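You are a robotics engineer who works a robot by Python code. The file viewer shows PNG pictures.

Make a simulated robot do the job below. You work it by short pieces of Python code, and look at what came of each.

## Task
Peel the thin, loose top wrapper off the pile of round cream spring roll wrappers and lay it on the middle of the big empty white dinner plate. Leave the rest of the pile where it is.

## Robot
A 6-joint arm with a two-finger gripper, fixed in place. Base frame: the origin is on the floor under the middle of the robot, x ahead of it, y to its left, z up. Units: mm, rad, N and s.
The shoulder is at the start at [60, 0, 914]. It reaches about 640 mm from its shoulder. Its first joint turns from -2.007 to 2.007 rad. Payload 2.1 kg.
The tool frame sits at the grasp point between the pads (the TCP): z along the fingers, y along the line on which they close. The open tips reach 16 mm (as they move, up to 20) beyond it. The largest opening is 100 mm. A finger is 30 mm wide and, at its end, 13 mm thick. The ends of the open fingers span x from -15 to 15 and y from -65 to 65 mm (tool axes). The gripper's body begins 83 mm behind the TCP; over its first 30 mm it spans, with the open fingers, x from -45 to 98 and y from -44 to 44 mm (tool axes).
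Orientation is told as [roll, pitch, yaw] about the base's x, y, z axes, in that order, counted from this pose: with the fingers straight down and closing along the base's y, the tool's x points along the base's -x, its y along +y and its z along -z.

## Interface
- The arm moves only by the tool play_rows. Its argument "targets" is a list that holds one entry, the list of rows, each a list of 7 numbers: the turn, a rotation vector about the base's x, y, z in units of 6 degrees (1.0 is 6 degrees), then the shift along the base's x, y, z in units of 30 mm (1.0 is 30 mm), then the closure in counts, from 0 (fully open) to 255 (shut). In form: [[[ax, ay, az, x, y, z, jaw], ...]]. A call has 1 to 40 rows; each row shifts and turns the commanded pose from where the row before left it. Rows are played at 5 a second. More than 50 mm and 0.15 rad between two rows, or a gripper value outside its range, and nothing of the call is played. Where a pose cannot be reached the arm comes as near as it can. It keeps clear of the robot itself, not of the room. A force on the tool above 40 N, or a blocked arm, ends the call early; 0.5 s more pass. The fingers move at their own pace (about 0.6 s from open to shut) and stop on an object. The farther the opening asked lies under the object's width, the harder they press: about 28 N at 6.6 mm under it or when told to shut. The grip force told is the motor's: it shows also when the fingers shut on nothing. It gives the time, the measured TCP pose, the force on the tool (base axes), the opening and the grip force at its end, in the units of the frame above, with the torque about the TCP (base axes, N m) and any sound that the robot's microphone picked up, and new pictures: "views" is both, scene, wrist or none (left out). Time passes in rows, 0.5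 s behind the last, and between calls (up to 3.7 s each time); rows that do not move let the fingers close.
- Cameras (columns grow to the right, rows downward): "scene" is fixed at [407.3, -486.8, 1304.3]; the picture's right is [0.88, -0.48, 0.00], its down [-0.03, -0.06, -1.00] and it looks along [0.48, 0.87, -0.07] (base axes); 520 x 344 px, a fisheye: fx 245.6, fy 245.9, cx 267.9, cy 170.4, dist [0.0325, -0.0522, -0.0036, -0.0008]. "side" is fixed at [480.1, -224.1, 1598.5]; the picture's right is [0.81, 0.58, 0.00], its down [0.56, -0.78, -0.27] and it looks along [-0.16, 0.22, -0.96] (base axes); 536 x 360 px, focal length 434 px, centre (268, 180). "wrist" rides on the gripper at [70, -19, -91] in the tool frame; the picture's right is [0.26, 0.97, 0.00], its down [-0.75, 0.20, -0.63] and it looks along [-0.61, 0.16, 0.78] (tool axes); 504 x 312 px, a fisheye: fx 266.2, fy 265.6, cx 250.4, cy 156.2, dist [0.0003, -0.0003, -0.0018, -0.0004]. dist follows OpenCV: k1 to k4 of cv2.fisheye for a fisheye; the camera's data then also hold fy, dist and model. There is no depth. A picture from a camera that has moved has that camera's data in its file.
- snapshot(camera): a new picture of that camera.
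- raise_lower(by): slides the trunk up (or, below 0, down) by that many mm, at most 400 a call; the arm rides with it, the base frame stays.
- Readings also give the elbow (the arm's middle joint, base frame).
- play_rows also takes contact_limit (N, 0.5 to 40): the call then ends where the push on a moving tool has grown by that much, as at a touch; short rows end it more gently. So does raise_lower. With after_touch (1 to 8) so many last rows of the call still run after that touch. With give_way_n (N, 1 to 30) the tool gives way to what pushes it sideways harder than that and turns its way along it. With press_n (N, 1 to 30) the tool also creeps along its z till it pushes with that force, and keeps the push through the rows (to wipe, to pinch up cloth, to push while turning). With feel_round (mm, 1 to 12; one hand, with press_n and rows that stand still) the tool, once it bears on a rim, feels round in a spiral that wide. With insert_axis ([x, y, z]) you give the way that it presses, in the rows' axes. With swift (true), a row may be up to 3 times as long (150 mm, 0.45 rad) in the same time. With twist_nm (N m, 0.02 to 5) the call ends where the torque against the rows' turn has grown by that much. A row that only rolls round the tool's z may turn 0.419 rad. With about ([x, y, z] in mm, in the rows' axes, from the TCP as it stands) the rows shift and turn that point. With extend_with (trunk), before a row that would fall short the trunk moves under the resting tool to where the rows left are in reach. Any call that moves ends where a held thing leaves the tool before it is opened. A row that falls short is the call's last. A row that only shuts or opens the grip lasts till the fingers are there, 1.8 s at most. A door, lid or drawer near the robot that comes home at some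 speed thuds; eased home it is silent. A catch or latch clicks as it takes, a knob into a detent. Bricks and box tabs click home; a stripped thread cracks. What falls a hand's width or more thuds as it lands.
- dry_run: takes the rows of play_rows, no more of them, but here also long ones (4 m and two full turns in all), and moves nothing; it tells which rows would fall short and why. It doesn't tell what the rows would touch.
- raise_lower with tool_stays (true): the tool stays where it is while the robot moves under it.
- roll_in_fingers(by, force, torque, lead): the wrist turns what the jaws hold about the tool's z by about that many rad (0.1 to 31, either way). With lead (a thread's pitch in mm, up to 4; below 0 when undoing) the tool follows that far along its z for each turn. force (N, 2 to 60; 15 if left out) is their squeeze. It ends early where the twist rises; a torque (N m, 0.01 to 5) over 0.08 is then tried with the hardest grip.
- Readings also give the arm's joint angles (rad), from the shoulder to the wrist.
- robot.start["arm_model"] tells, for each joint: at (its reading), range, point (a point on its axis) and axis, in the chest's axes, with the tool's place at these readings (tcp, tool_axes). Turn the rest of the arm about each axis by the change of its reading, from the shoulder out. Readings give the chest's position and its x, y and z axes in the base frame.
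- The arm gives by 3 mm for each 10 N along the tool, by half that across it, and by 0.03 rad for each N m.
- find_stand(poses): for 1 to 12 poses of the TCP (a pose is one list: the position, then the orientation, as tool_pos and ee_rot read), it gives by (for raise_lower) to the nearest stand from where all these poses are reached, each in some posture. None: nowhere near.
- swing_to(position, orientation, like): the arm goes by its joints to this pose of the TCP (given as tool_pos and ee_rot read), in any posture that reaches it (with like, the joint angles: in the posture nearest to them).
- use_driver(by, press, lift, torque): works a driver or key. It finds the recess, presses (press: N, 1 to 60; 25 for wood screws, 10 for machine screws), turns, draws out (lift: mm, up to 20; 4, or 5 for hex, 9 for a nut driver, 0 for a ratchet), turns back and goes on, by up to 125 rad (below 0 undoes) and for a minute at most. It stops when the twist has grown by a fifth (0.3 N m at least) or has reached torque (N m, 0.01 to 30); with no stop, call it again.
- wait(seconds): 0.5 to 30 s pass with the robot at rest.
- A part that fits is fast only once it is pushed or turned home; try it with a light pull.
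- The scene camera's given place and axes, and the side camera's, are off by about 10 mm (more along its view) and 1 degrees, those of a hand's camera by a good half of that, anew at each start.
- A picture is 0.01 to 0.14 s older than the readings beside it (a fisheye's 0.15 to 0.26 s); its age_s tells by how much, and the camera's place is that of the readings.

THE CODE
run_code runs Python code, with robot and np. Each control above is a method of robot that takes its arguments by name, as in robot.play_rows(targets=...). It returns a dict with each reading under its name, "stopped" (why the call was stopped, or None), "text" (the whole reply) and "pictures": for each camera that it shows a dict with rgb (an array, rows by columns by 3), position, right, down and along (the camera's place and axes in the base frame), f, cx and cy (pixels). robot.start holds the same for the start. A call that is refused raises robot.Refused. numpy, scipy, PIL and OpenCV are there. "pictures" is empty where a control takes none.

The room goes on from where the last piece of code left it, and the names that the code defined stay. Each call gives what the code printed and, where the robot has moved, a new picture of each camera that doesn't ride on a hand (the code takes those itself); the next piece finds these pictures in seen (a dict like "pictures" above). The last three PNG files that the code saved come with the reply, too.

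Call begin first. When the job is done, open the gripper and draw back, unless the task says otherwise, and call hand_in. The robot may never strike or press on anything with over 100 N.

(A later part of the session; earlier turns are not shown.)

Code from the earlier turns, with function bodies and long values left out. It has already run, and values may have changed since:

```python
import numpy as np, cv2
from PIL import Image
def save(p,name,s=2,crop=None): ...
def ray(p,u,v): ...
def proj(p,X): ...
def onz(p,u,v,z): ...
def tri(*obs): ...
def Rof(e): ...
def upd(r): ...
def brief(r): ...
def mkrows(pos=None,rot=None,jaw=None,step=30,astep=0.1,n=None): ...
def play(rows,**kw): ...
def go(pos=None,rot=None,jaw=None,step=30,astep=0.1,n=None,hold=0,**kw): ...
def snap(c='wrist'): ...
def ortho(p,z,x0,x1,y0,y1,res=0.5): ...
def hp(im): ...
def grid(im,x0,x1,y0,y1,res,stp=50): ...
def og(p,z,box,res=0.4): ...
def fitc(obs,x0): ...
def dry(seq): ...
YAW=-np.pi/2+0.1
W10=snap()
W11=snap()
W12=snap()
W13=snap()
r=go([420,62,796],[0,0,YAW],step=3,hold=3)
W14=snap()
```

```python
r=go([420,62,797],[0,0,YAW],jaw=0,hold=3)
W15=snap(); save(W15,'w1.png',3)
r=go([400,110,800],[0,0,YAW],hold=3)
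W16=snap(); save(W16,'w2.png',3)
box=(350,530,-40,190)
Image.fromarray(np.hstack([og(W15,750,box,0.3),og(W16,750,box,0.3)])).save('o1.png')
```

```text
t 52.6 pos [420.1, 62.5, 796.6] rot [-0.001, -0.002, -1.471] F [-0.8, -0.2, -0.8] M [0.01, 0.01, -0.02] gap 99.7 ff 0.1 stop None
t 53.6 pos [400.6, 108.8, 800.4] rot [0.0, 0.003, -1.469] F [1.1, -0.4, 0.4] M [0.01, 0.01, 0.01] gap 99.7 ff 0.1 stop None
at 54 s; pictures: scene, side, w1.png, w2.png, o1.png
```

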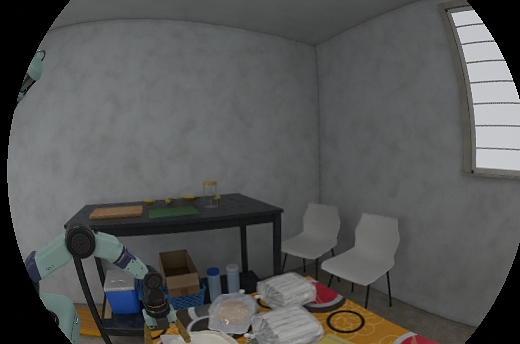

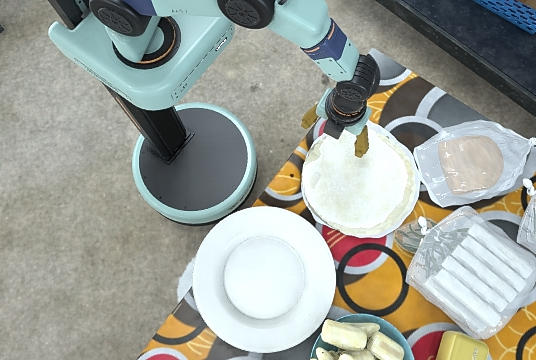

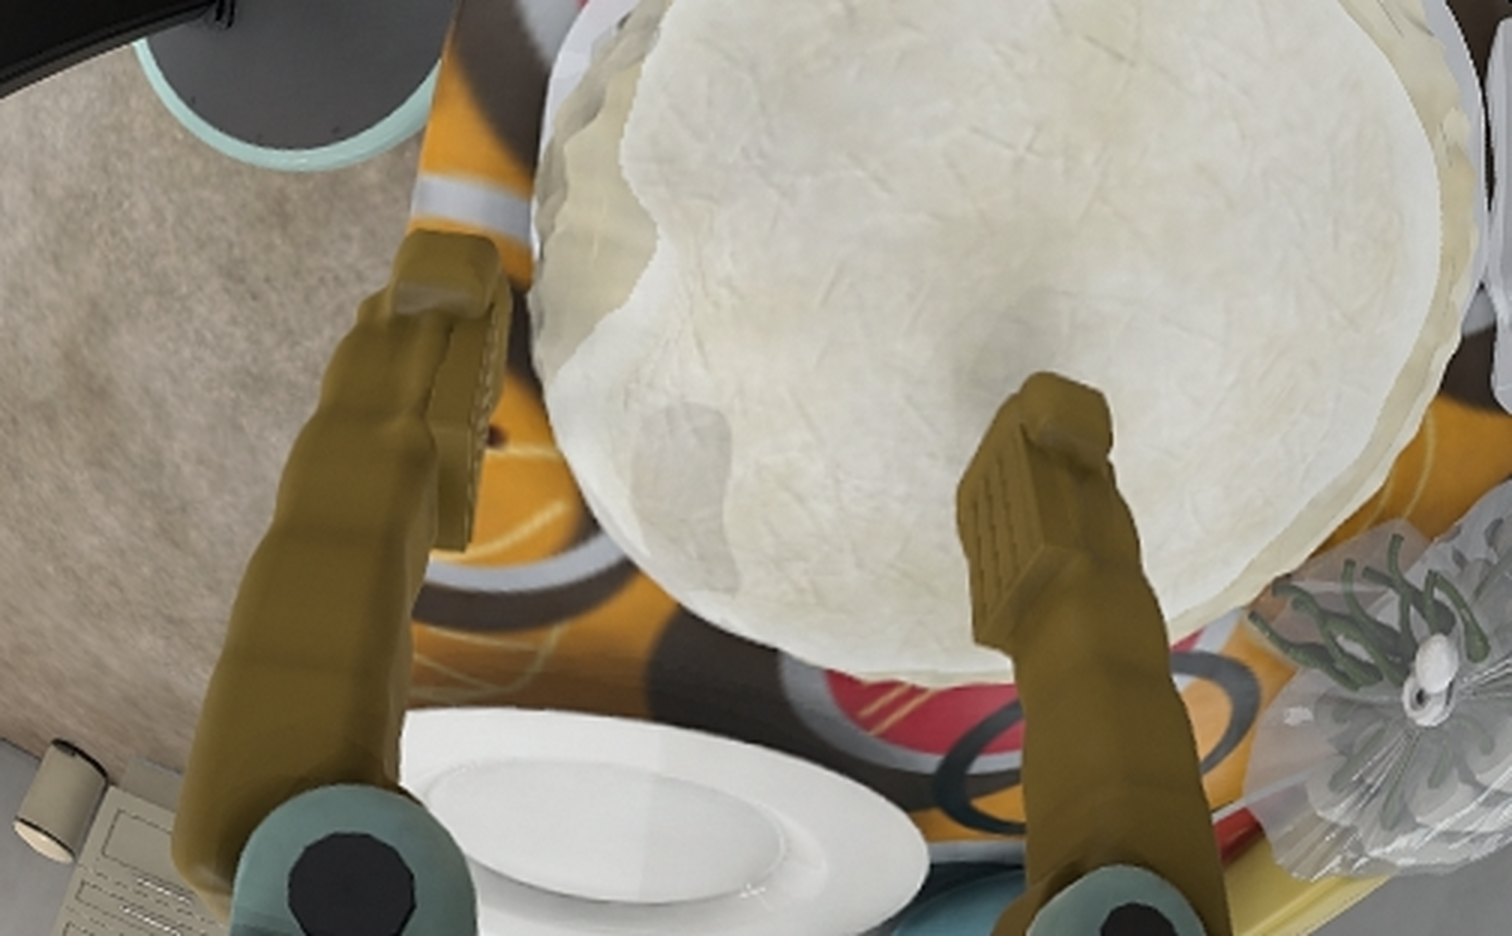

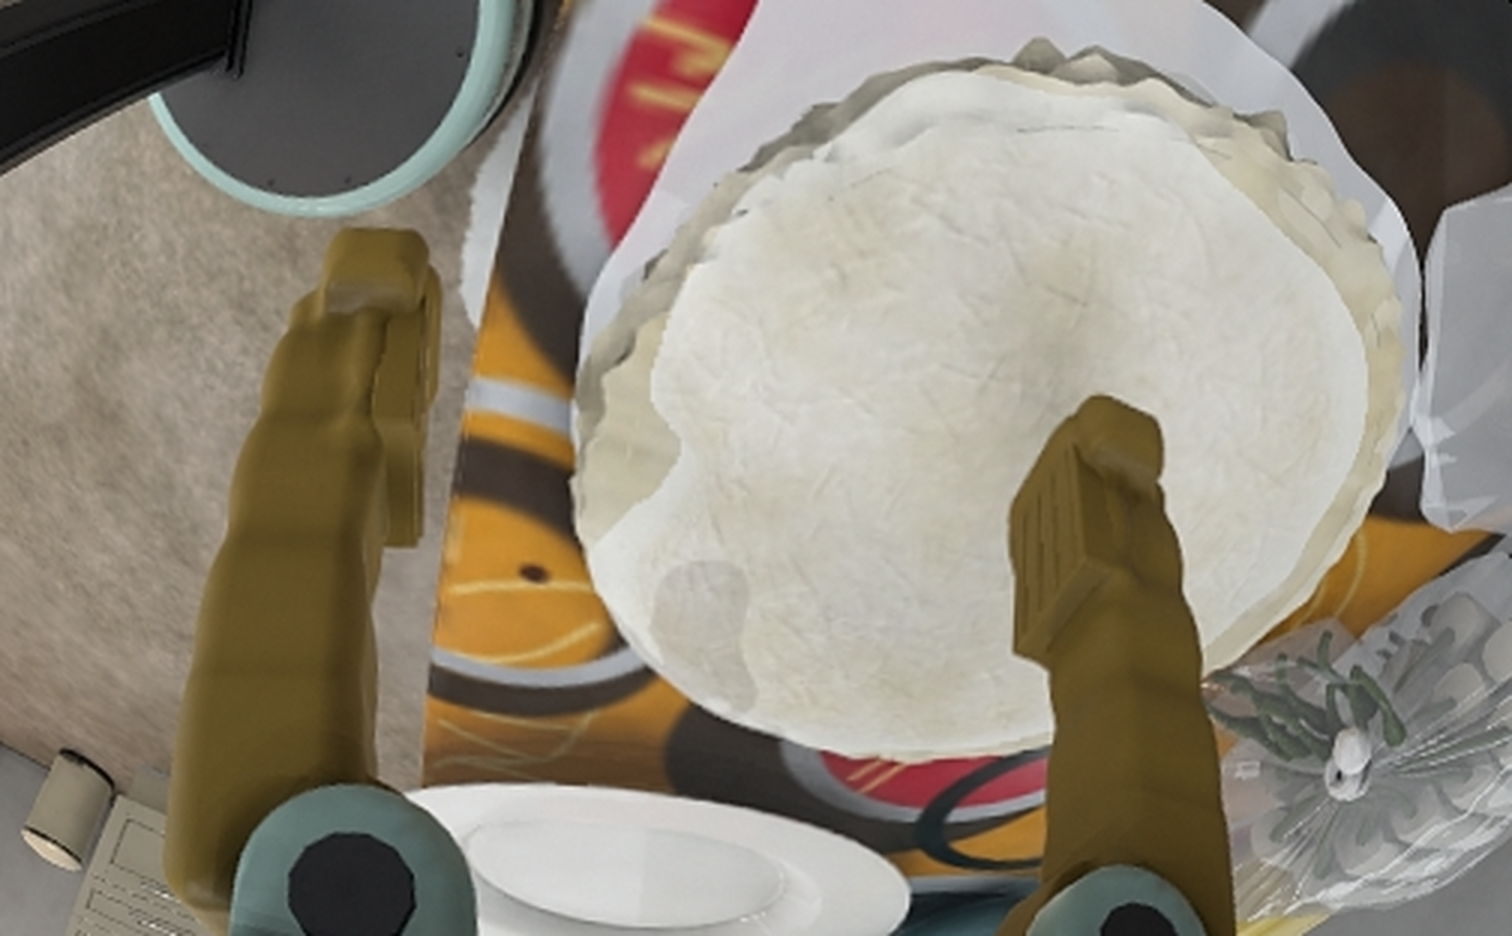

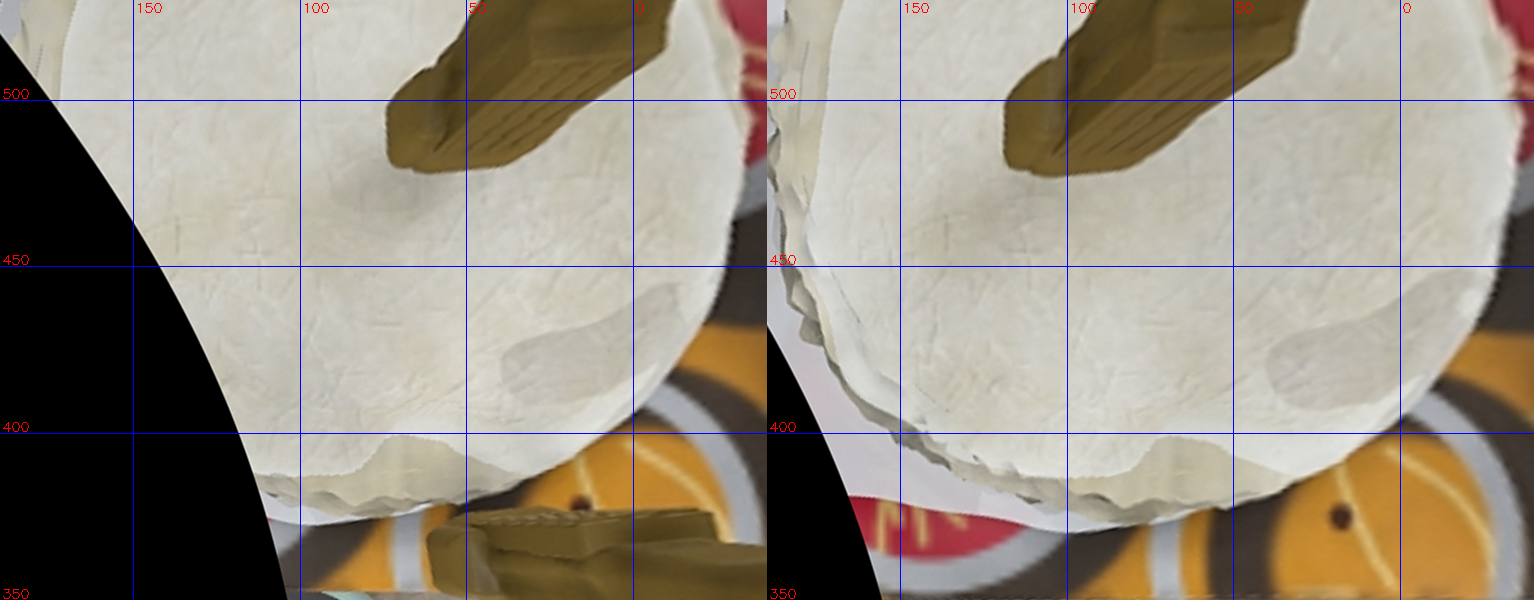

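```python
def jaw(j,n=1,**kw): return play([[0]*6+[j]]*n,**kw)
for seq in ([150,255,255],[150,240,255],[150,250,255]):
    print(seq)
    for j in seq: jaw(j)
r=robot.wait(seconds=1); brief(r)
W17=snap(); save(W17,'w1.png',5,crop=(160,60,360,240))
```

```text
[150, 255, 255]
t 54.6 pos [400.3, 108.8, 800.1] rot [-0.001, 0.003, -1.469] F [0.9, 0.1, -0.5] M [0.01, -0.02, 0.03] gap 41.8 ff 0.1 stop None
t 55.2 pos [400.4, 109.0, 800.4] rot [-0.001, 0.003, -1.469] F [0.5, 0.3, -0.2] M [0.0, 0.01, 0.01] gap 0.0 ff 26.4 stop None
t 55.5 pos [400.4, 109.0, 800.4] rot [-0.001, 0.003, -1.469] F [1.1, 0.5, -0.8] M [0.04, 0.01, 0.01] gap 0.0 ff 26.3 stop None
[150, 240, 255]
t 56.3 pos [400.1, 108.6, 800.2] rot [-0.001, 0.001, -1.469] F [0.3, 0.5, 0.1] M [0.01, -0.01, 0.0] gap 41.2 ff 0.3 stop None
t 57.1 pos [400.1, 108.7, 800.2] rot [-0.001, 0.001, -1.469] F [0.3, 0.9, 0.4] M [-0.01, 0.05, -0.03] gap 6.5 ff 0.2 stop None
t 57.9 pos [400.1, 108.8, 800.1] rot [-0.001, 0.001, -1.469] F [0.3, -0.8, 0.1] M [-0.02, 0.03, -0.01] gap 0.1 ff 25.3 stop None
[150, 250, 255]
t 58.7 pos [400.7, 109.1, 800.7] rot [-0.001, 0.001, -1.469] F [0.0, -0.5, 0.3] M [-0.01, 0.0, -0.02] gap 41.2 ff 0.0 stop None
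t 59.7 pos [400.5, 108.8, 800.6] rot [-0.001, 0.001, -1.469] F [-0.4, -0.4, 0.3] M [0.01, -0.02, 0.01] gap 2.7 ff 0.2 stop None
t 60.3 pos [400.6, 109.0, 800.5] rot [-0.001, 0.001, -1.469] F [-0.1, 0.0, 0.4] M [0.01, -0.02, -0.01] gap 0.2 ff 27.0 stop None
t 61.3 pos [400.6, 109.0, 800.6] rot [-0.001, 0.001, -1.469] F [0.5, -1.0, -0.4] M [-0.03, 0.0, -0.01] gap 0.2 ff 26.6 stop None
at 61 s; pictures: scene, side, w1.png
```

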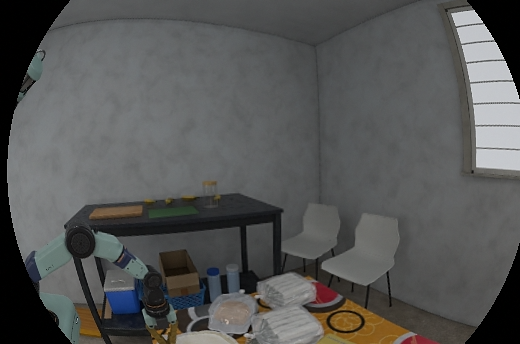

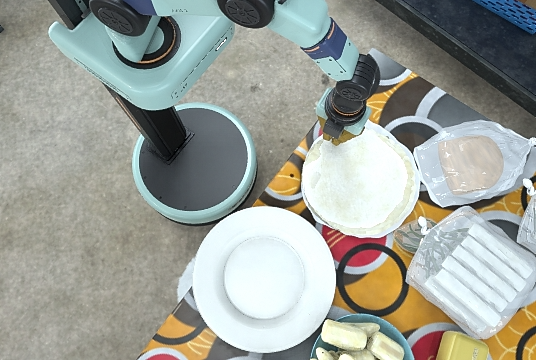

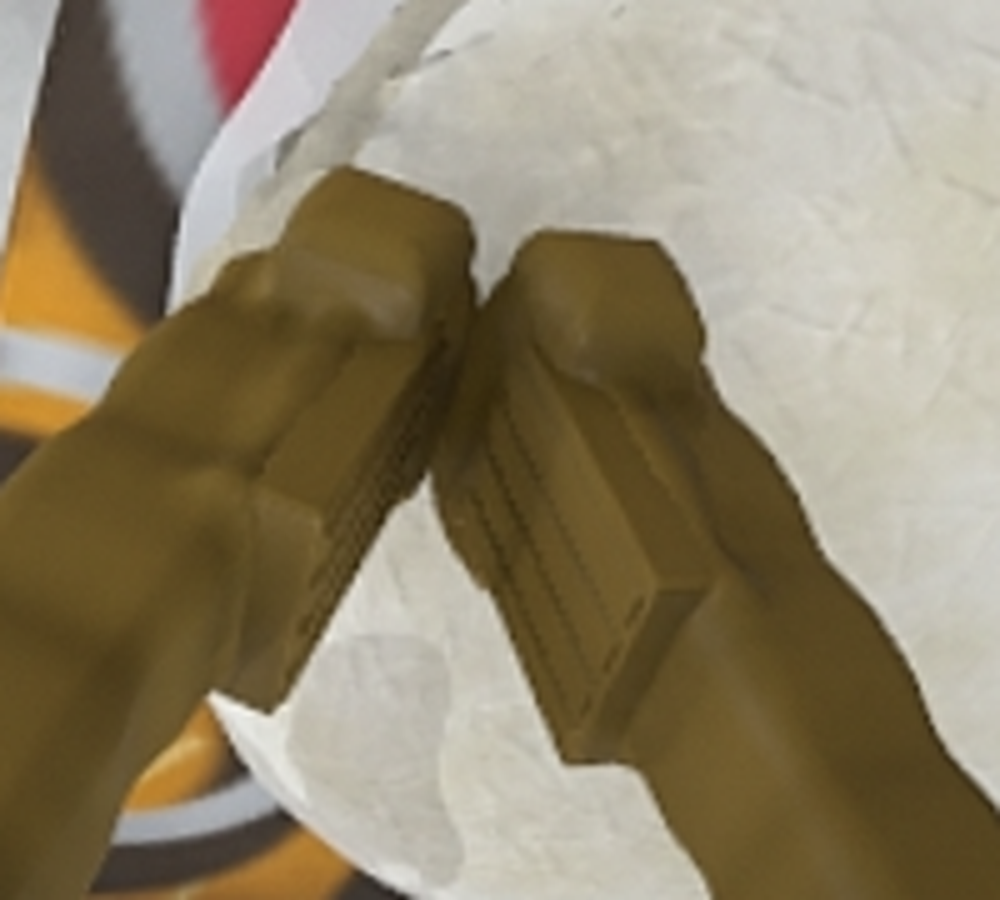

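```python
r=go([400,60,830],[0,0,-0.7],jaw=0)
dry([([400,45,820],[0,-0.3,0]),([405,40,795],[0,-0.65,0])])
```

```text
t 63.3 pos [398.4, 61.0, 829.0] rot [0.007, 0.006, -0.7] F [0.4, -0.7, 0.3] M [0.03, 0.01, 0.03] gap 100.3 ff 0.0 stop None
would fall short: row 2 (row 2: the arm can't take that pose from this posture; short by 24.0 mm and 0.314 rad; another posture of the arm reaches the last pose; with extend_with the robot looks for a place from which the rows are in reach)
at 63 s; pictures: scene, side
```

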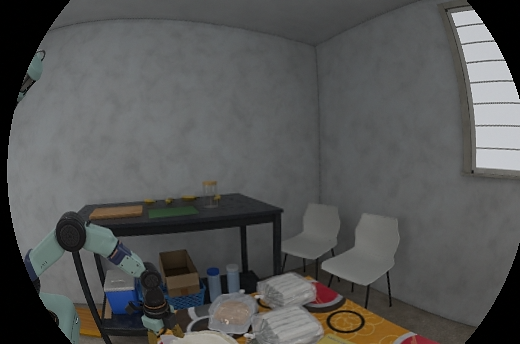

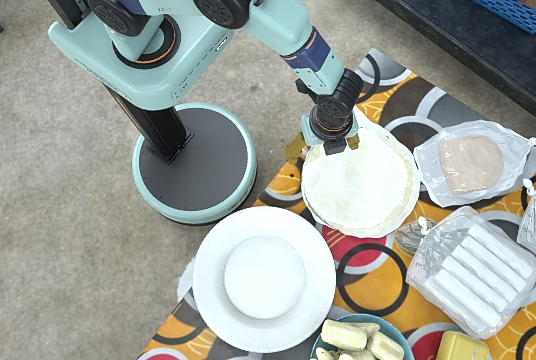

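```python
r=robot.raise_lower(by=-90,tool_stays=True); upd(r); brief(r); print(r['joint angles'])
dry([([400,45,820],[0,-0.3,0]),([405,40,795],[0,-0.65,0])])
```

```text
t 65.3 pos [400.1, 59.9, 830.6] rot [0.006, 0.007, -0.705] F [-0.3, -0.5, 0.2] M [-0.01, -0.02, 0.0] gap 100.3 ff 0.0 stop None
[-0.175, 0.634, 0.0, 1.443, 0.007, 1.063, 0.874]
would fall short: row 2 (row 2: the arm can't take that pose from this posture; short by 12.0 mm and 0.175 rad; another posture of the arm reaches the last pose; with extend_with the robot looks for a place from which the rows are in reach)
at 65 s; pictures: scene, side
```

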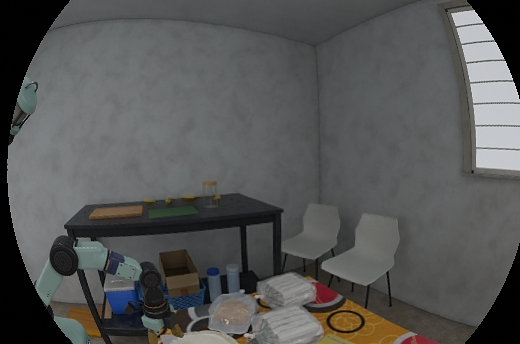

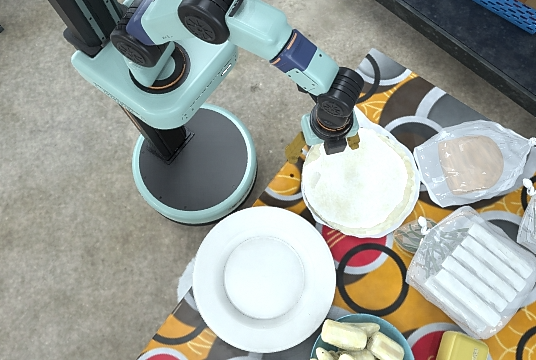

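```python
dry([([400,40,820],[0,-0.2,0]),([400,35,795],[0,-0.4,0])])
r=go([400,40,820],[0,-0.2,0]); r=go([400,35,795],[0,-0.4,0],hold=3)
W18=snap(); save(W18,'w1.png',3)
r=go([405,60,805],[0,0,-0.8],hold=1)
r=go([405,55,790],[0,0,-0.8],hold=3)
W19=snap(); save(W19,'w2.png',3)
```

```text
every row is in reach
t 67.3 pos [399.0, 40.7, 819.5] rot [-0.003, -0.204, 0.005] F [-0.6, -0.4, 0.3] M [0.01, 0.01, 0.03] gap 100.3 ff 0.1 stop None
t 68.4 pos [399.9, 36.0, 795.2] rot [0.002, -0.401, -0.002] F [-0.2, -0.2, 0.2] M [0.01, 0.03, -0.03] gap 100.3 ff 0.1 stop None
t 70.6 pos [406.3, 59.7, 804.8] rot [-0.003, 0.0, -0.8] F [0.2, -0.2, 0.0] M [0.03, -0.02, -0.02] gap 100.3 ff 0.2 stop None
t 71.5 pos [403.6, 54.2, 789.8] rot [-0.002, -0.002, -0.798] F [-0.4, 0.1, -0.9] M [0.0, 0.0, -0.04] gap 100.3 ff 0.1 stop None
at 72 s; pictures: scene, side, w1.png, w2.png
```

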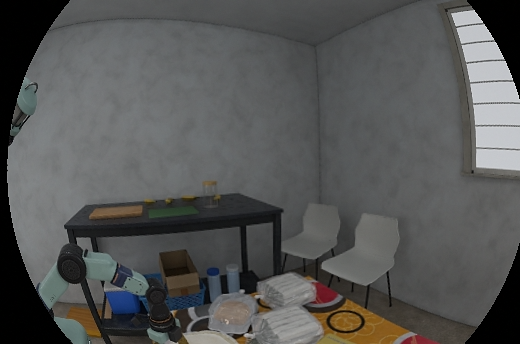

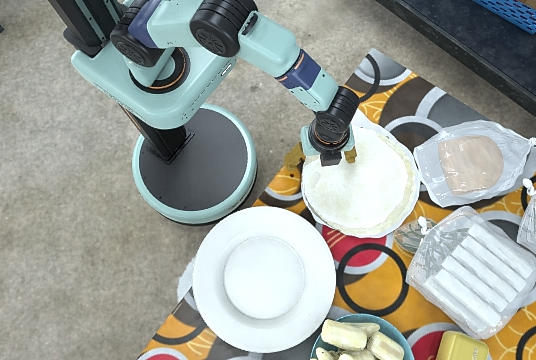

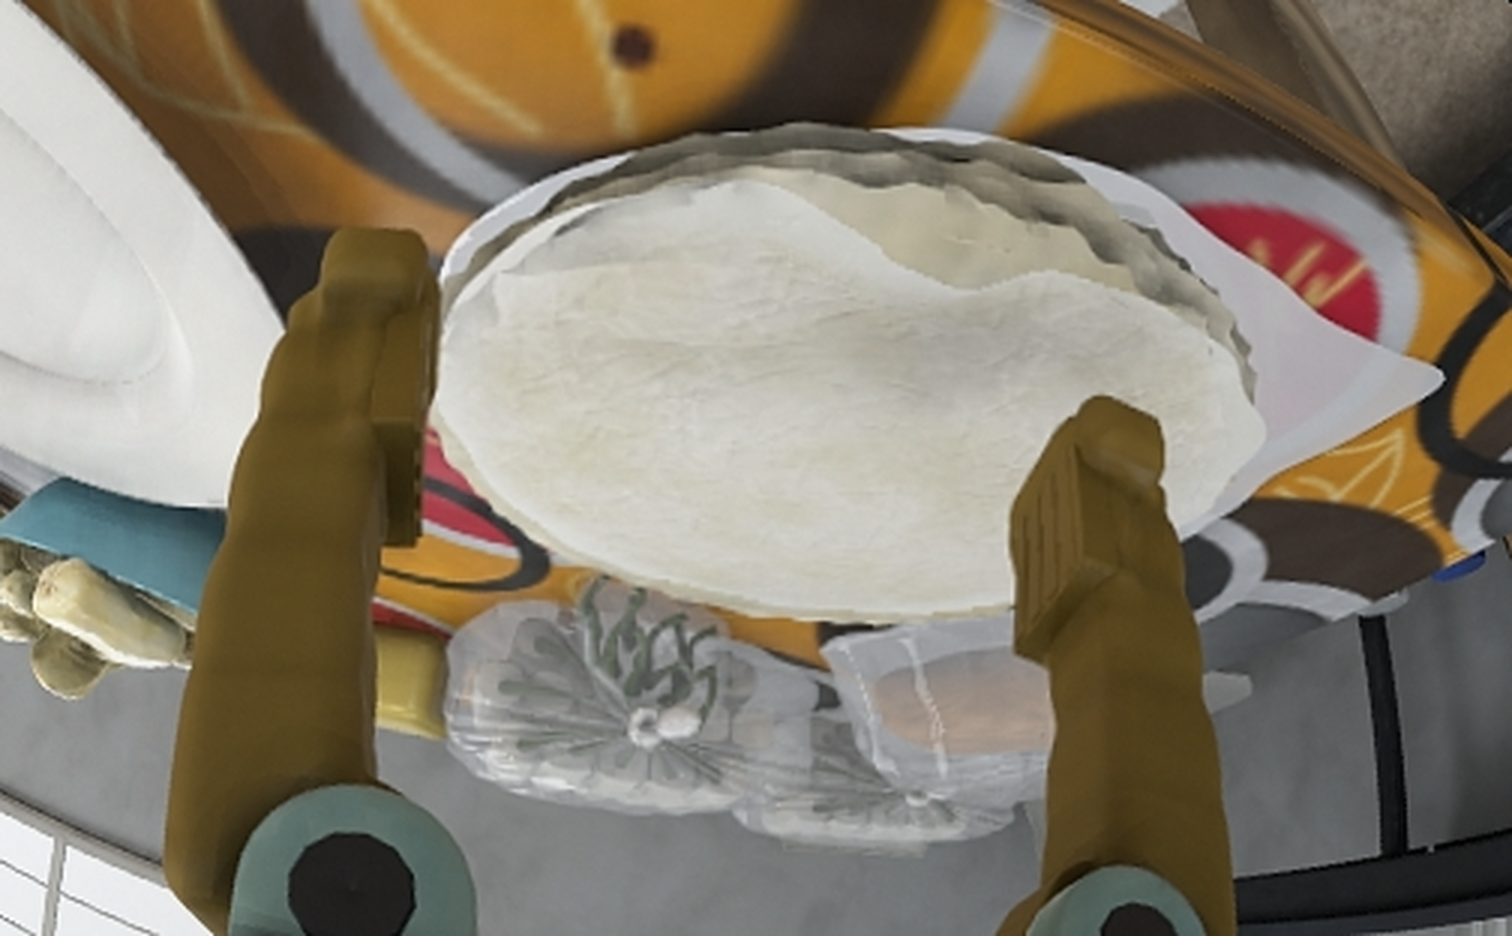

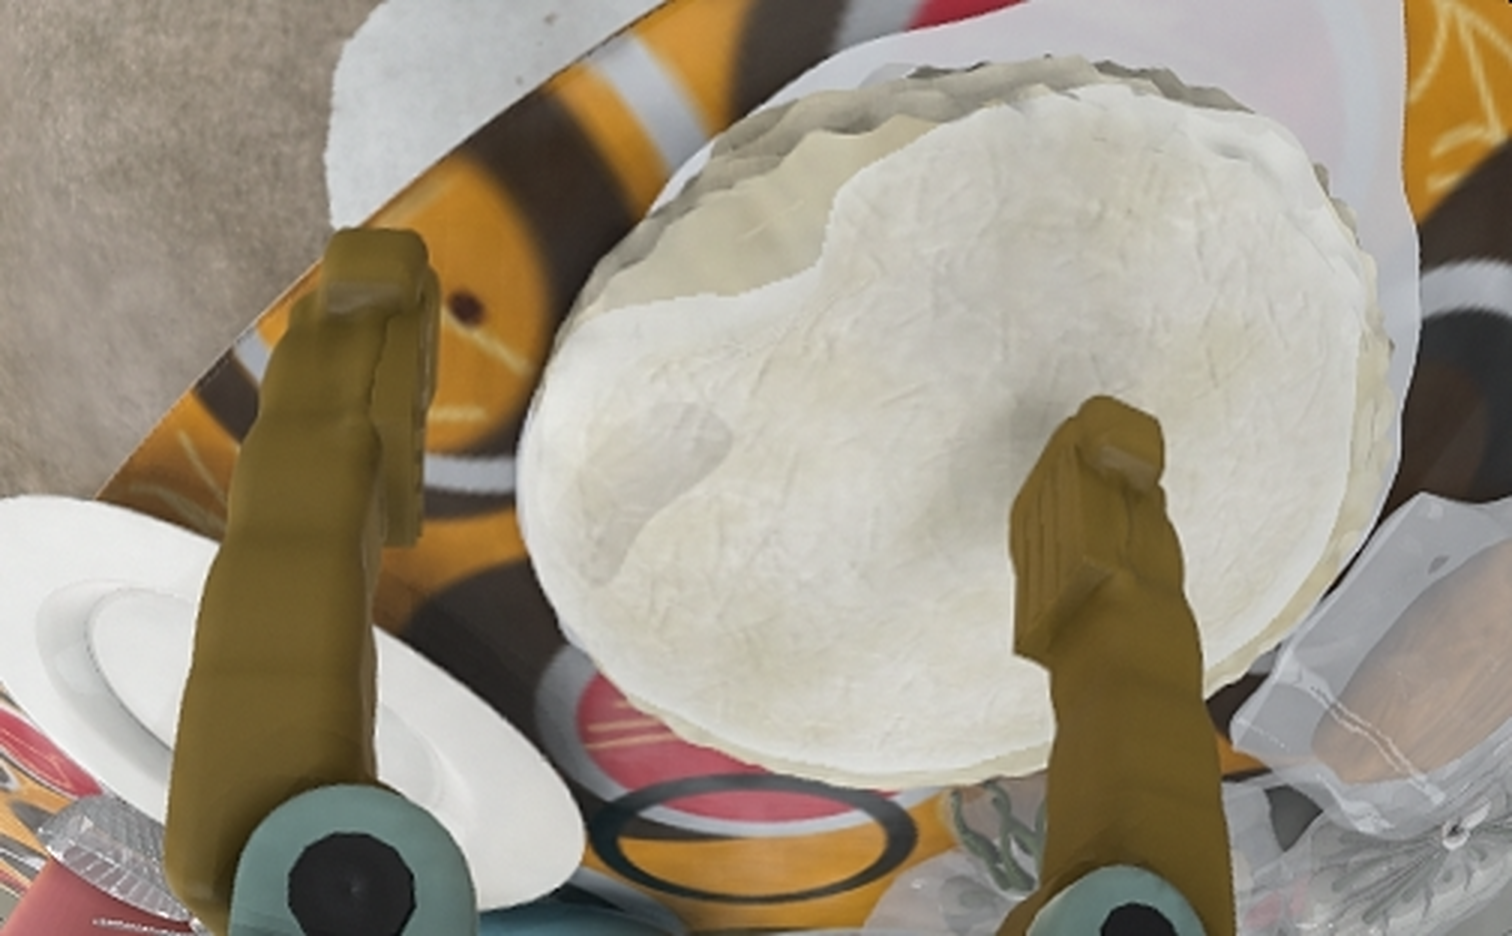

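```python
def fingermask(p):
    im=p['rgb'].astype(int)
    m=((im[...,0]-im[...,2])>45).astype(np.uint8)
    return cv2.dilate(m,np.ones((9,9),np.uint8))
def heightmap(ps,box,zs,res=0.6,sig=7):
    best=[]
    for z in zs:
        ims=[];ms=[]
        for p in ps:
            g=ortho(p,z,*box,res).astype(np.float32).mean(2)
            q=dict(p); q['rgb']=((1-fingermask(p))*255).astype(np.uint8)
            m=(ortho(q,z,*box,res)>250).astype(np.float32)
            h=cv2.GaussianBlur(g,(0,0),1.2)-cv2.GaussianBlur(g,(0,0),5)
            h=h/np.sqrt(cv2.GaussianBlur(h*h,(0,0),sig)+0.2)
            ims.append(h*m);ms.append(m)
        num=0;den=1e-3
        for i in range(len(ps)):
            for j in range(i):
                num=num+ims[i]*ims[j];den=den+ms[i]*ms[j]
        best.append(cv2.GaussianBlur(num,(0,0),sig)/cv2.GaussianBlur(den,(0,0),sig))
    b=np.array(best); return np.array(zs)[b.argmax(0)],b.max(0)
box=(370,490,-40,150)
H,C=heightmap([W15,W16,W18,W19],box,np.arange(740,775,1.0))
print('    ',' '.join('%4d'%y for y in range(140,-40,-10)))
for x in range(480,370,-8):
    print(x,' ',' '.join('%4d'%H[int((490-x)/.6),int((150-y)/.6)] if C[int((490-x)/.6),int((150-y)/.6)]>0.25 else '   .' for y in range(140,-40,-10)))
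Image.fromarray(np.hstack([og(W19,752,box,0.25),og(W18,752,box,0.25)])).save('o1.png')
```

```text
140  130  120  110  100   90   80   70   60   50   40   30   20   10    0  -10  -20  -30
480    749    .    .  750  751  750    .    .  751  751  750  751  751  750  751  750    .  763
472    749    .    .    .  750    .    .  750  751  751  751  750  751  751  750  750  770  764
464    749    .  752  751  751  751  751  751  750  750  751  751  750  751  751  751  770  765
456      .    .  753  751  751  751  751  751  750  750  750  750  750  751  751  751    .  749
448    748    .    .  754  751  751  751  751  750  750  750  750  750  751  751  748    .  749
440    749  749  749  750  750  750  751  750  750  751  751  751  750  748  749    .  750  749
432    749  749    .  751  750  750  751  750  751  751  751  751  750  749  754    .  750  749
424    749  749  750    .  750  750  750  751  751  752  750  751    .    .  754    .    .  749
416      .  750  749  750  750  750  750  750  751  751  751  754    .    .    .    .  740  742
408      .    .  750  750  750  750  750  750  751  751  752  754    .    .  774  740  742  741
400    748  748    .    .    .  751  750  750  750  750  751    .    .  750  749  740  745  741
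392    746  748  748  749  750  750  750  750  751  751  749    .  752  750  750  740  746  744
384    747  772  749  750  750  750  750  748  748  751  751  750  752  751    .  756  748  746
376    773    .  740  740  740  747  749  748  749  774  740  740  740    .    .    .    .  749
at 72 s; pictures: o1.png
```

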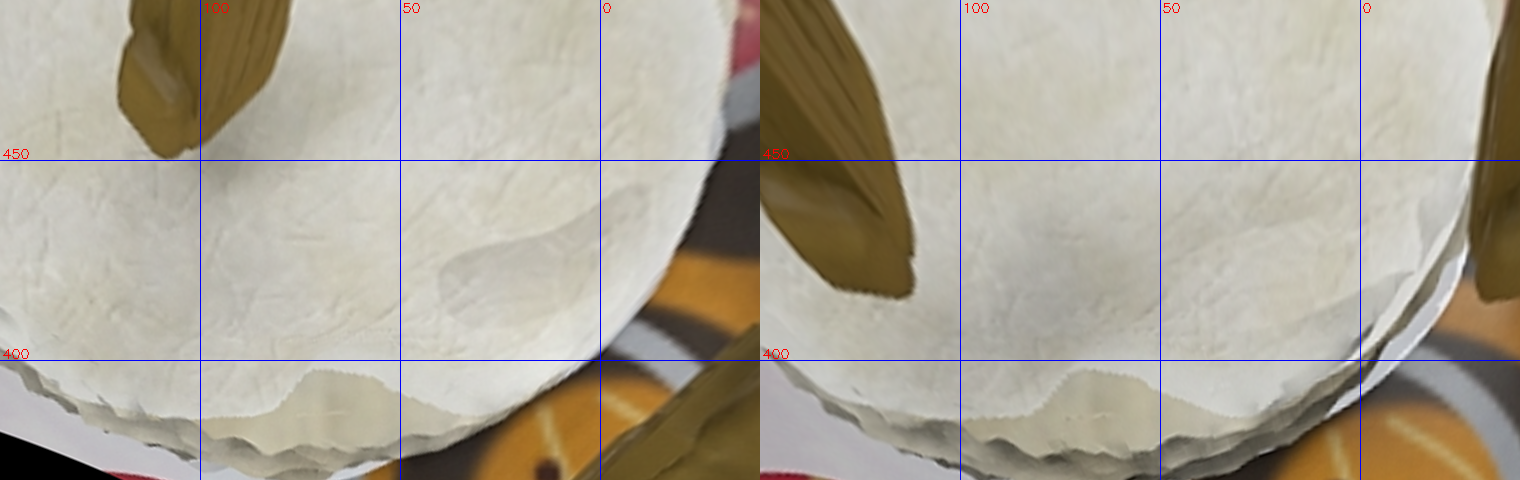

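```python
YAW=-0.79
r=go([429,29,790],[0,0,YAW],jaw=115,hold=3)
r=go([429,29,777],[0,0,YAW],step=3,hold=3)
r=play([[0]*6+[115]]*14,press_n=12)
W20=snap(); save(W20,'w1.png',3)
```

```text
t 72.6 pos [428.4, 29.7, 788.8] rot [0.005, 0.0, -0.792] F [-0.5, 0.5, -0.2] M [-0.01, 0.0, 0.06] gap 55.3 ff 0.0 stop None
t 74.1 pos [430.9, 29.6, 777.4] rot [-0.003, -0.004, -0.794] F [-0.5, -0.1, 0.5] M [0.0, -0.02, -0.03] gap 55.3 ff 0.2 stop None
t 77.1 pos [429.9, 28.8, 772.8] rot [0.003, 0.002, -0.791] F [1.6, -0.1, 11.9] M [-0.03, -0.01, -0.01] gap 55.3 ff 0.0 stop None
at 77 s; pictures: scene, side, w1.png
```

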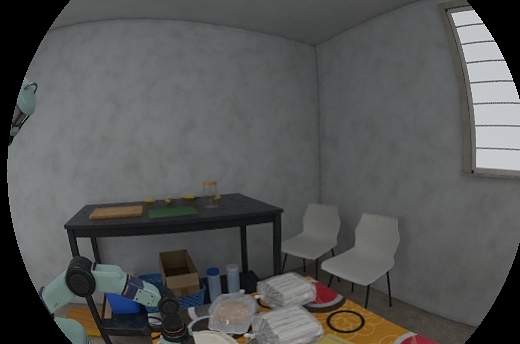

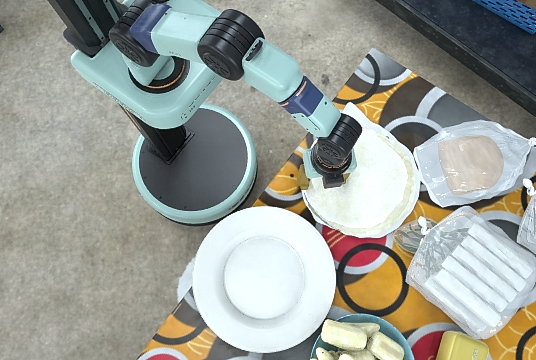

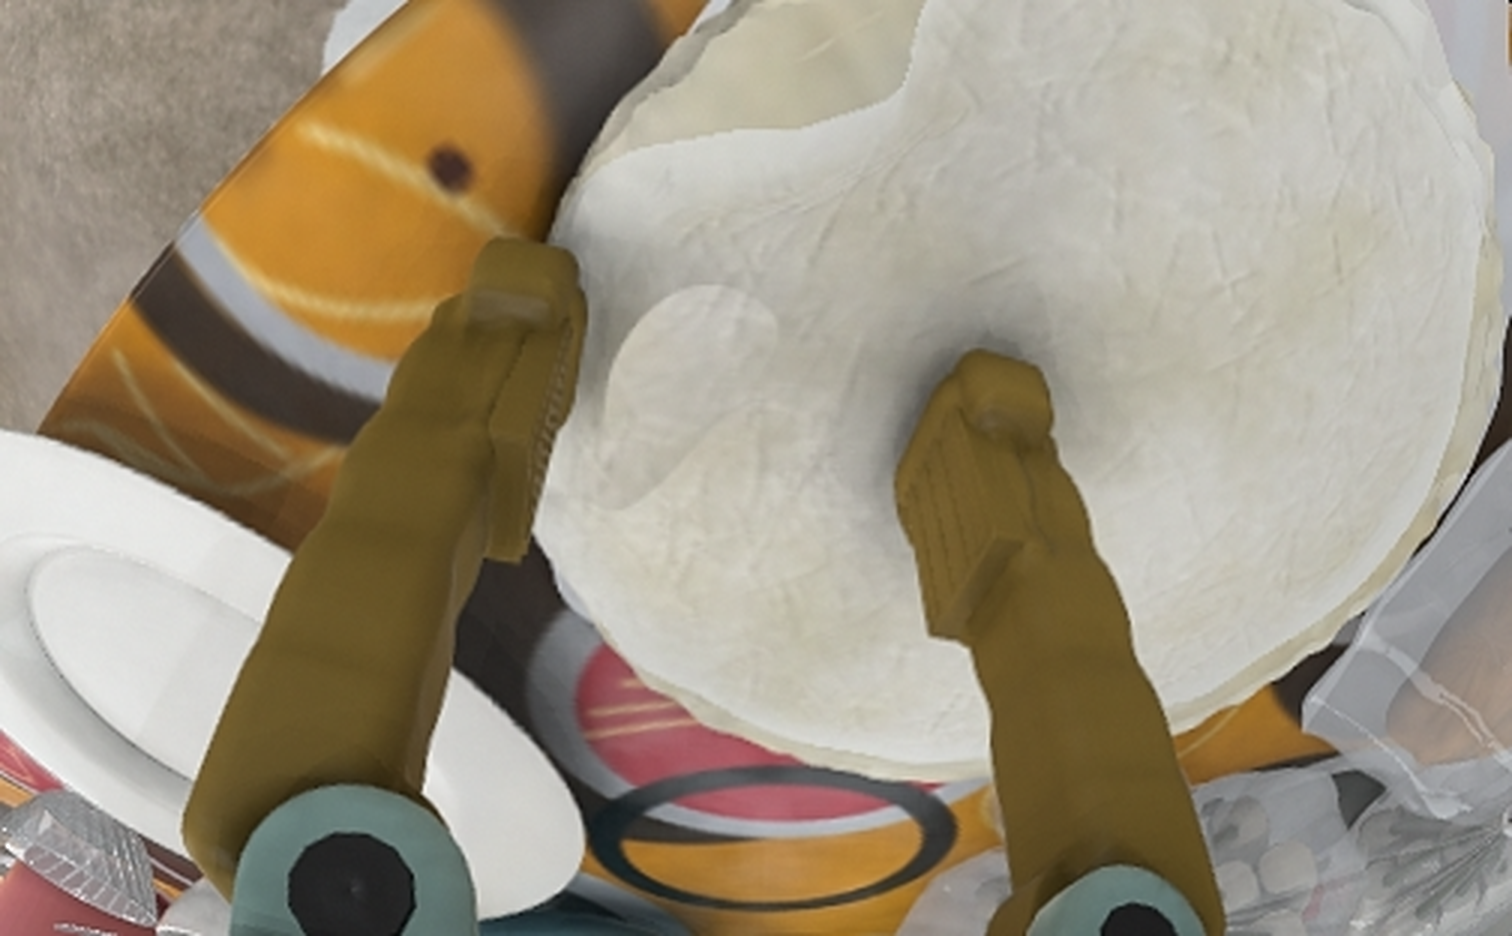

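```python
r=play([[0]*6+[175]]*2,press_n=12)
W21=snap(); save(W21,'w1.png',3)
r=play([[0]*6+[220]]*2,press_n=12)
W22=snap(); save(W22,'w2.png',3)
```

```text
t 82.5 pos [429.6, 28.5, 772.4] rot [0.003, 0.003, -0.791] F [0.2, -0.5, 12.0] M [-0.01, -0.02, -0.03] gap 29.7 ff 0.1 stop None
t 87.9 pos [428.8, 28.9, 771.8] rot [0.007, 0.001, -0.791] F [-1.2, -0.3, 12.0] M [0.0, 0.01, -0.05] gap 11.2 ff 0.0 stop None
at 88 s; pictures: scene, side, w1.png, w2.png
```

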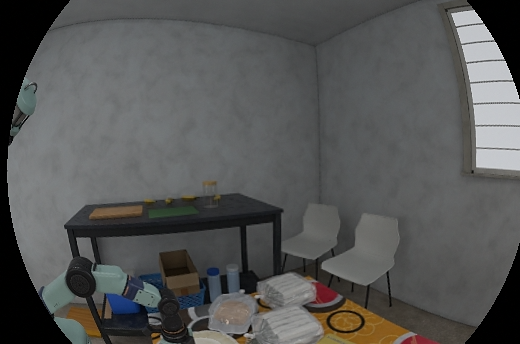

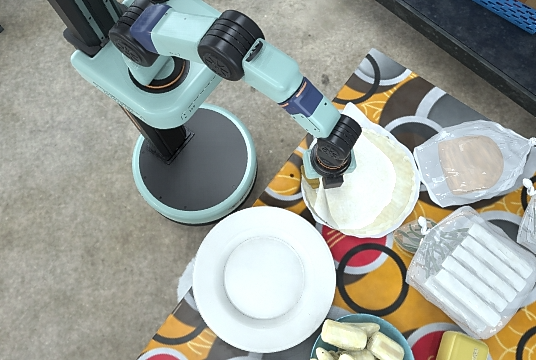

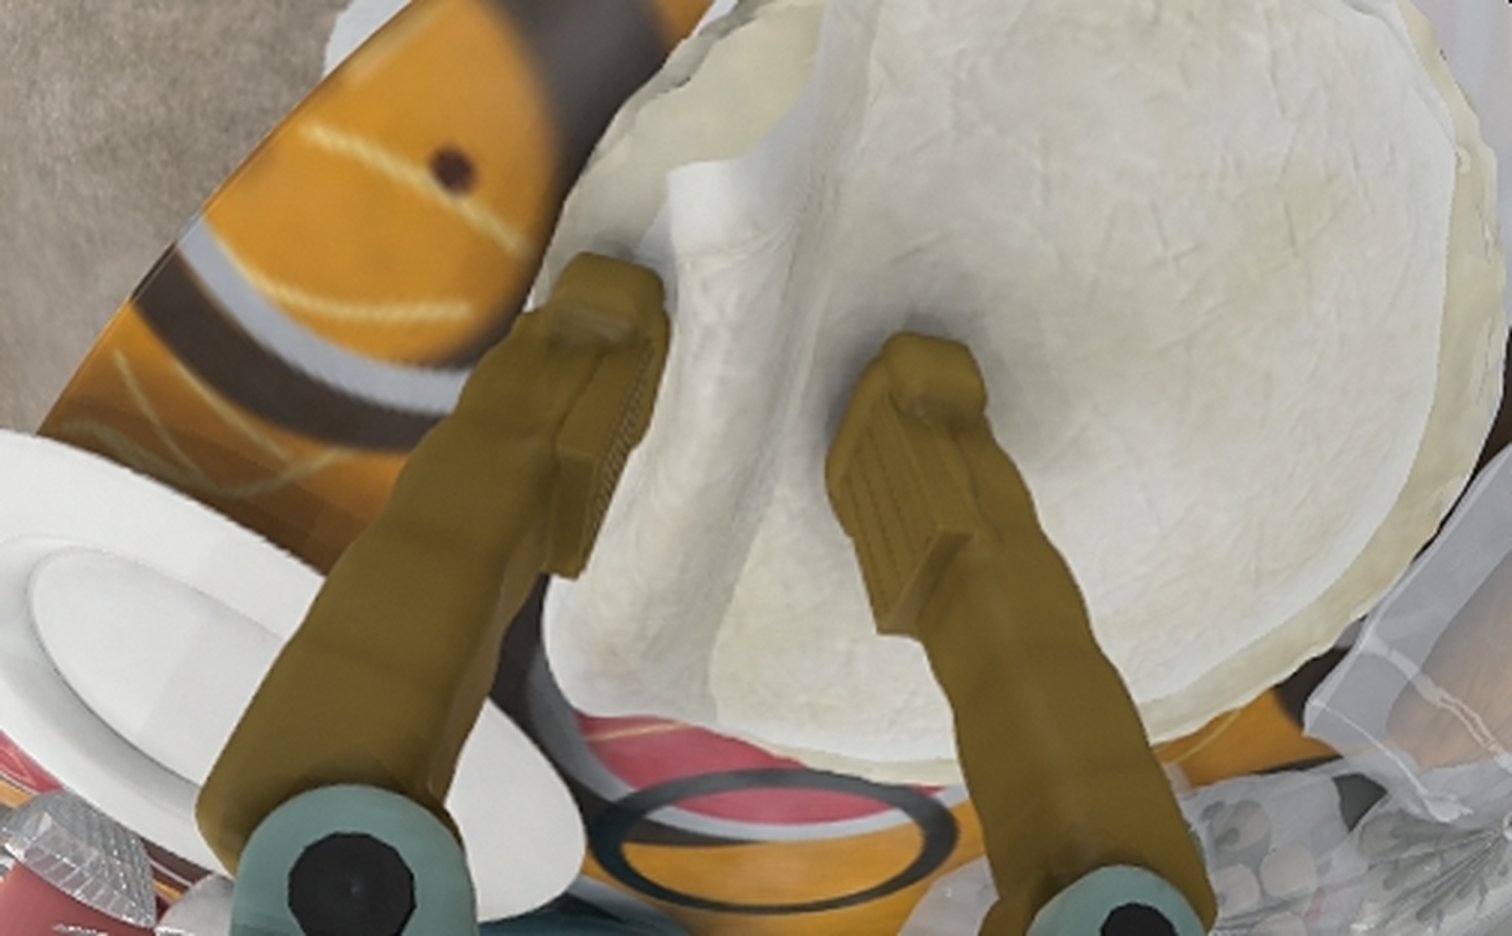

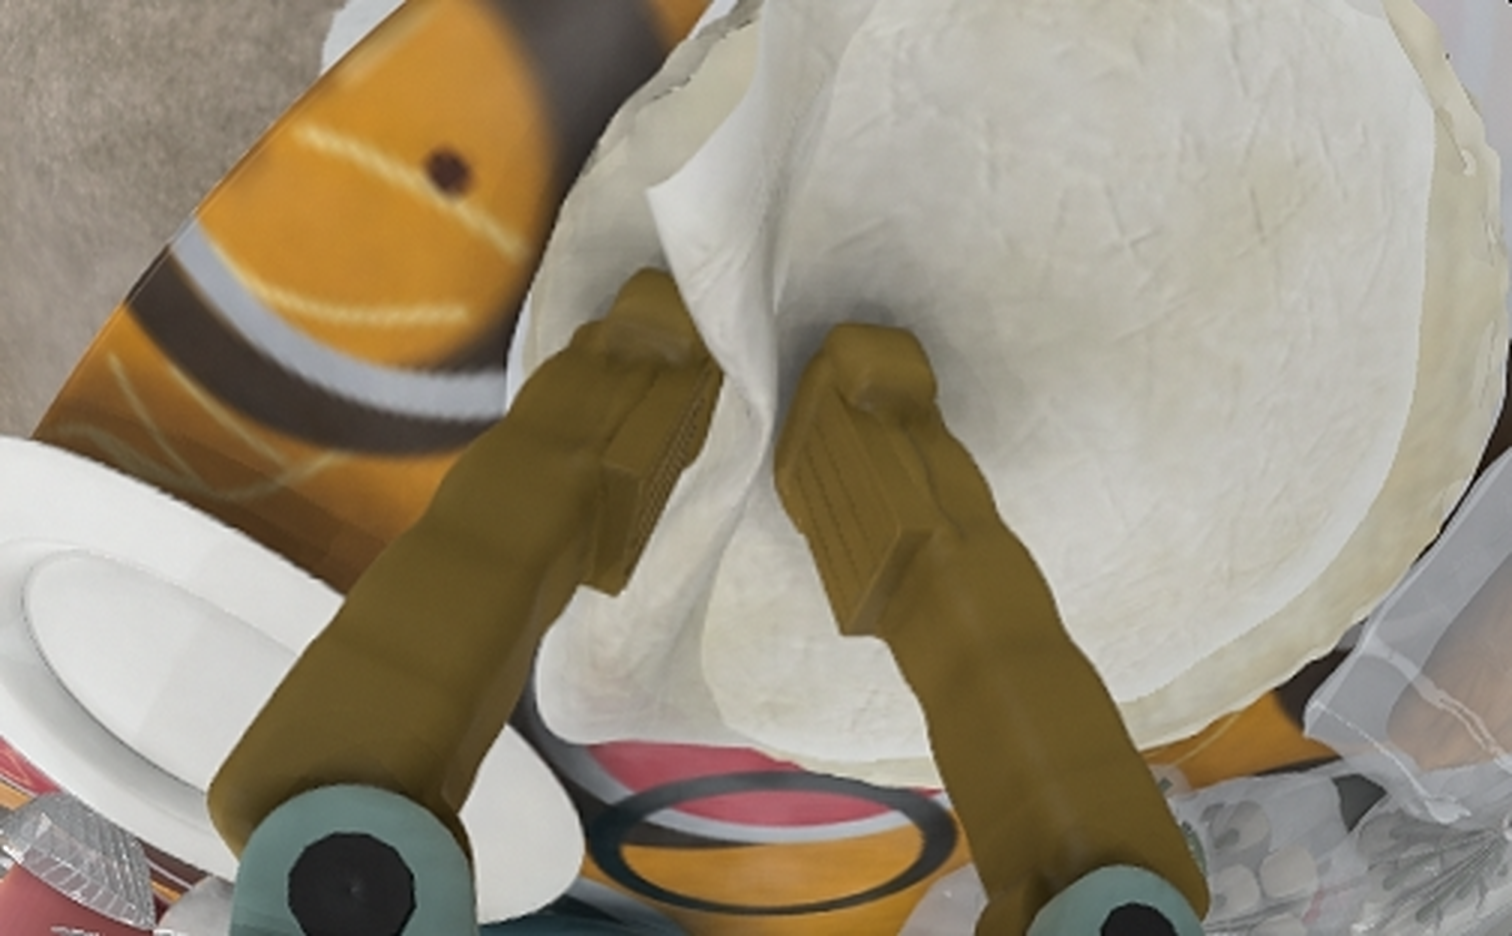

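```python
r=jaw(255,3)
print(r['text'])
W23=snap(); save(W23,'w1.png',3)
```

```text
t 93.5 pos [430.6, 28.6, 770.4] rot [0.002, -0.001, -0.788] F [-1.5, 1.4, 10.1] M [0.01, 0.01, 0.04] gap 1.9 ff 4.3 stop None
time: 93.5
tool_pos: [430.6, 28.6, 770.4]
ee_rot: [0.002, -0.001, -0.788]
contact_force: [-1.5, 1.4, 10.1]
mean force: [-0.85, 0.95, 10.15]
moment: [0.01, 0.01, 0.04]
finger_gap: 1.9
finger_force: 4.3
joint angles: [-0.077, 0.892, 0.0, 1.279, 0.002, 0.972, 0.866]
elbow: [250.5, 12.2, 1079.0]
joints allow a turn about the tool's z of: [2.094, -3.84]
trunk travel left (down, up): [-599.0, 391.0]
chest position: [-1.2, 0.1, 963.9]
chest axes: [[1.0, 0.0, 0.0015], [0.0, 1.0, -0.0002], [-0.0015, 0.0002, 1.0]]
at 94 s; pictures: scene, side, w1.png
```

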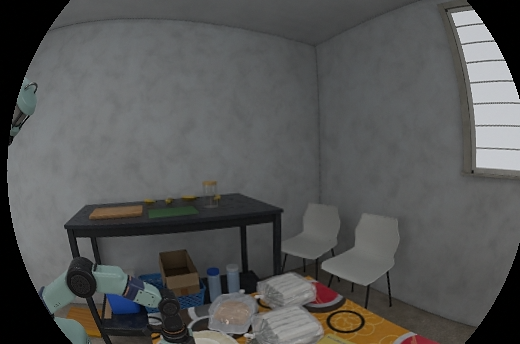

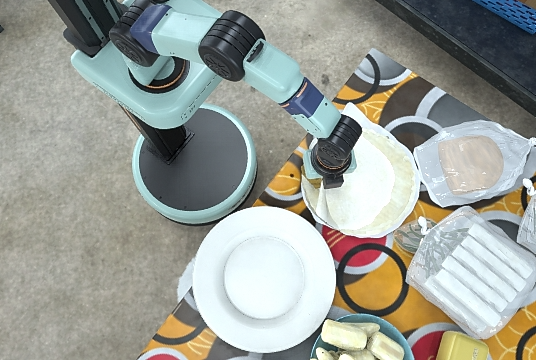

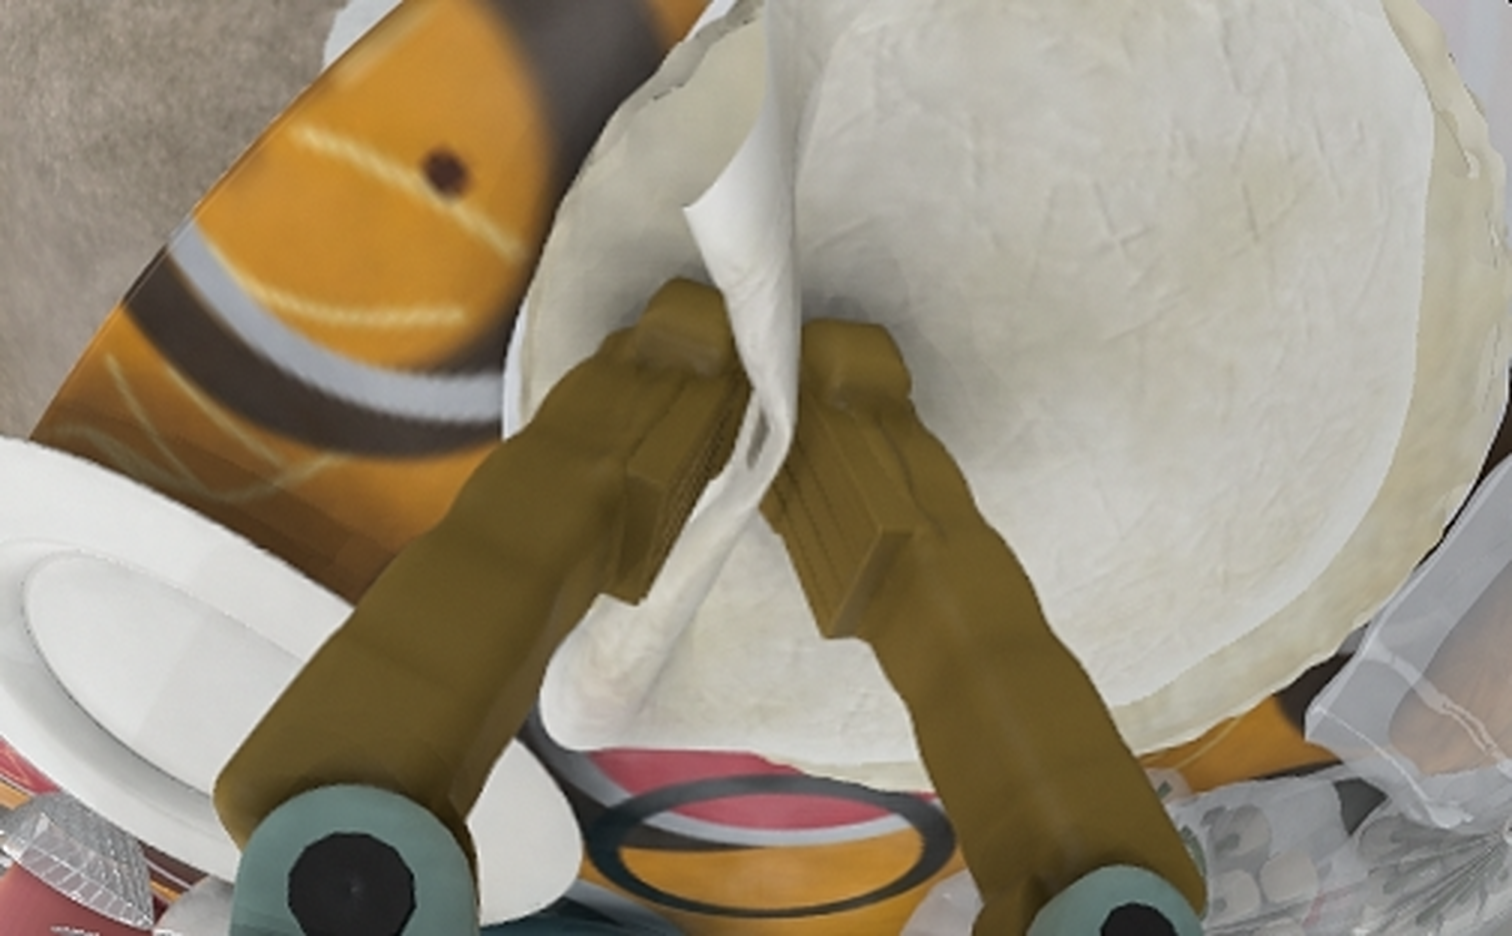

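```python
r=go([431,29,782],[0,0,YAW],step=2,hold=2)
r=go([434,33,805],[0,0,YAW],step=3,hold=2)
W24=snap(); save(W24,'w1.png',3)
```

```text
t 95.3 pos [430.9, 30.0, 778.7] rot [-0.001, 0.004, -0.793] F [-0.1, -0.5, -0.8] M [0.04, 0.01, -0.02] gap 1.9 ff 4.4 stop None
t 97.6 pos [434.3, 33.0, 803.2] rot [-0.001, 0.004, -0.793] F [0.4, -0.2, -0.7] M [0.02, -0.02, -0.01] gap 1.9 ff 4.8 stop None
at 98 s; pictures: scene, side, w1.png
```

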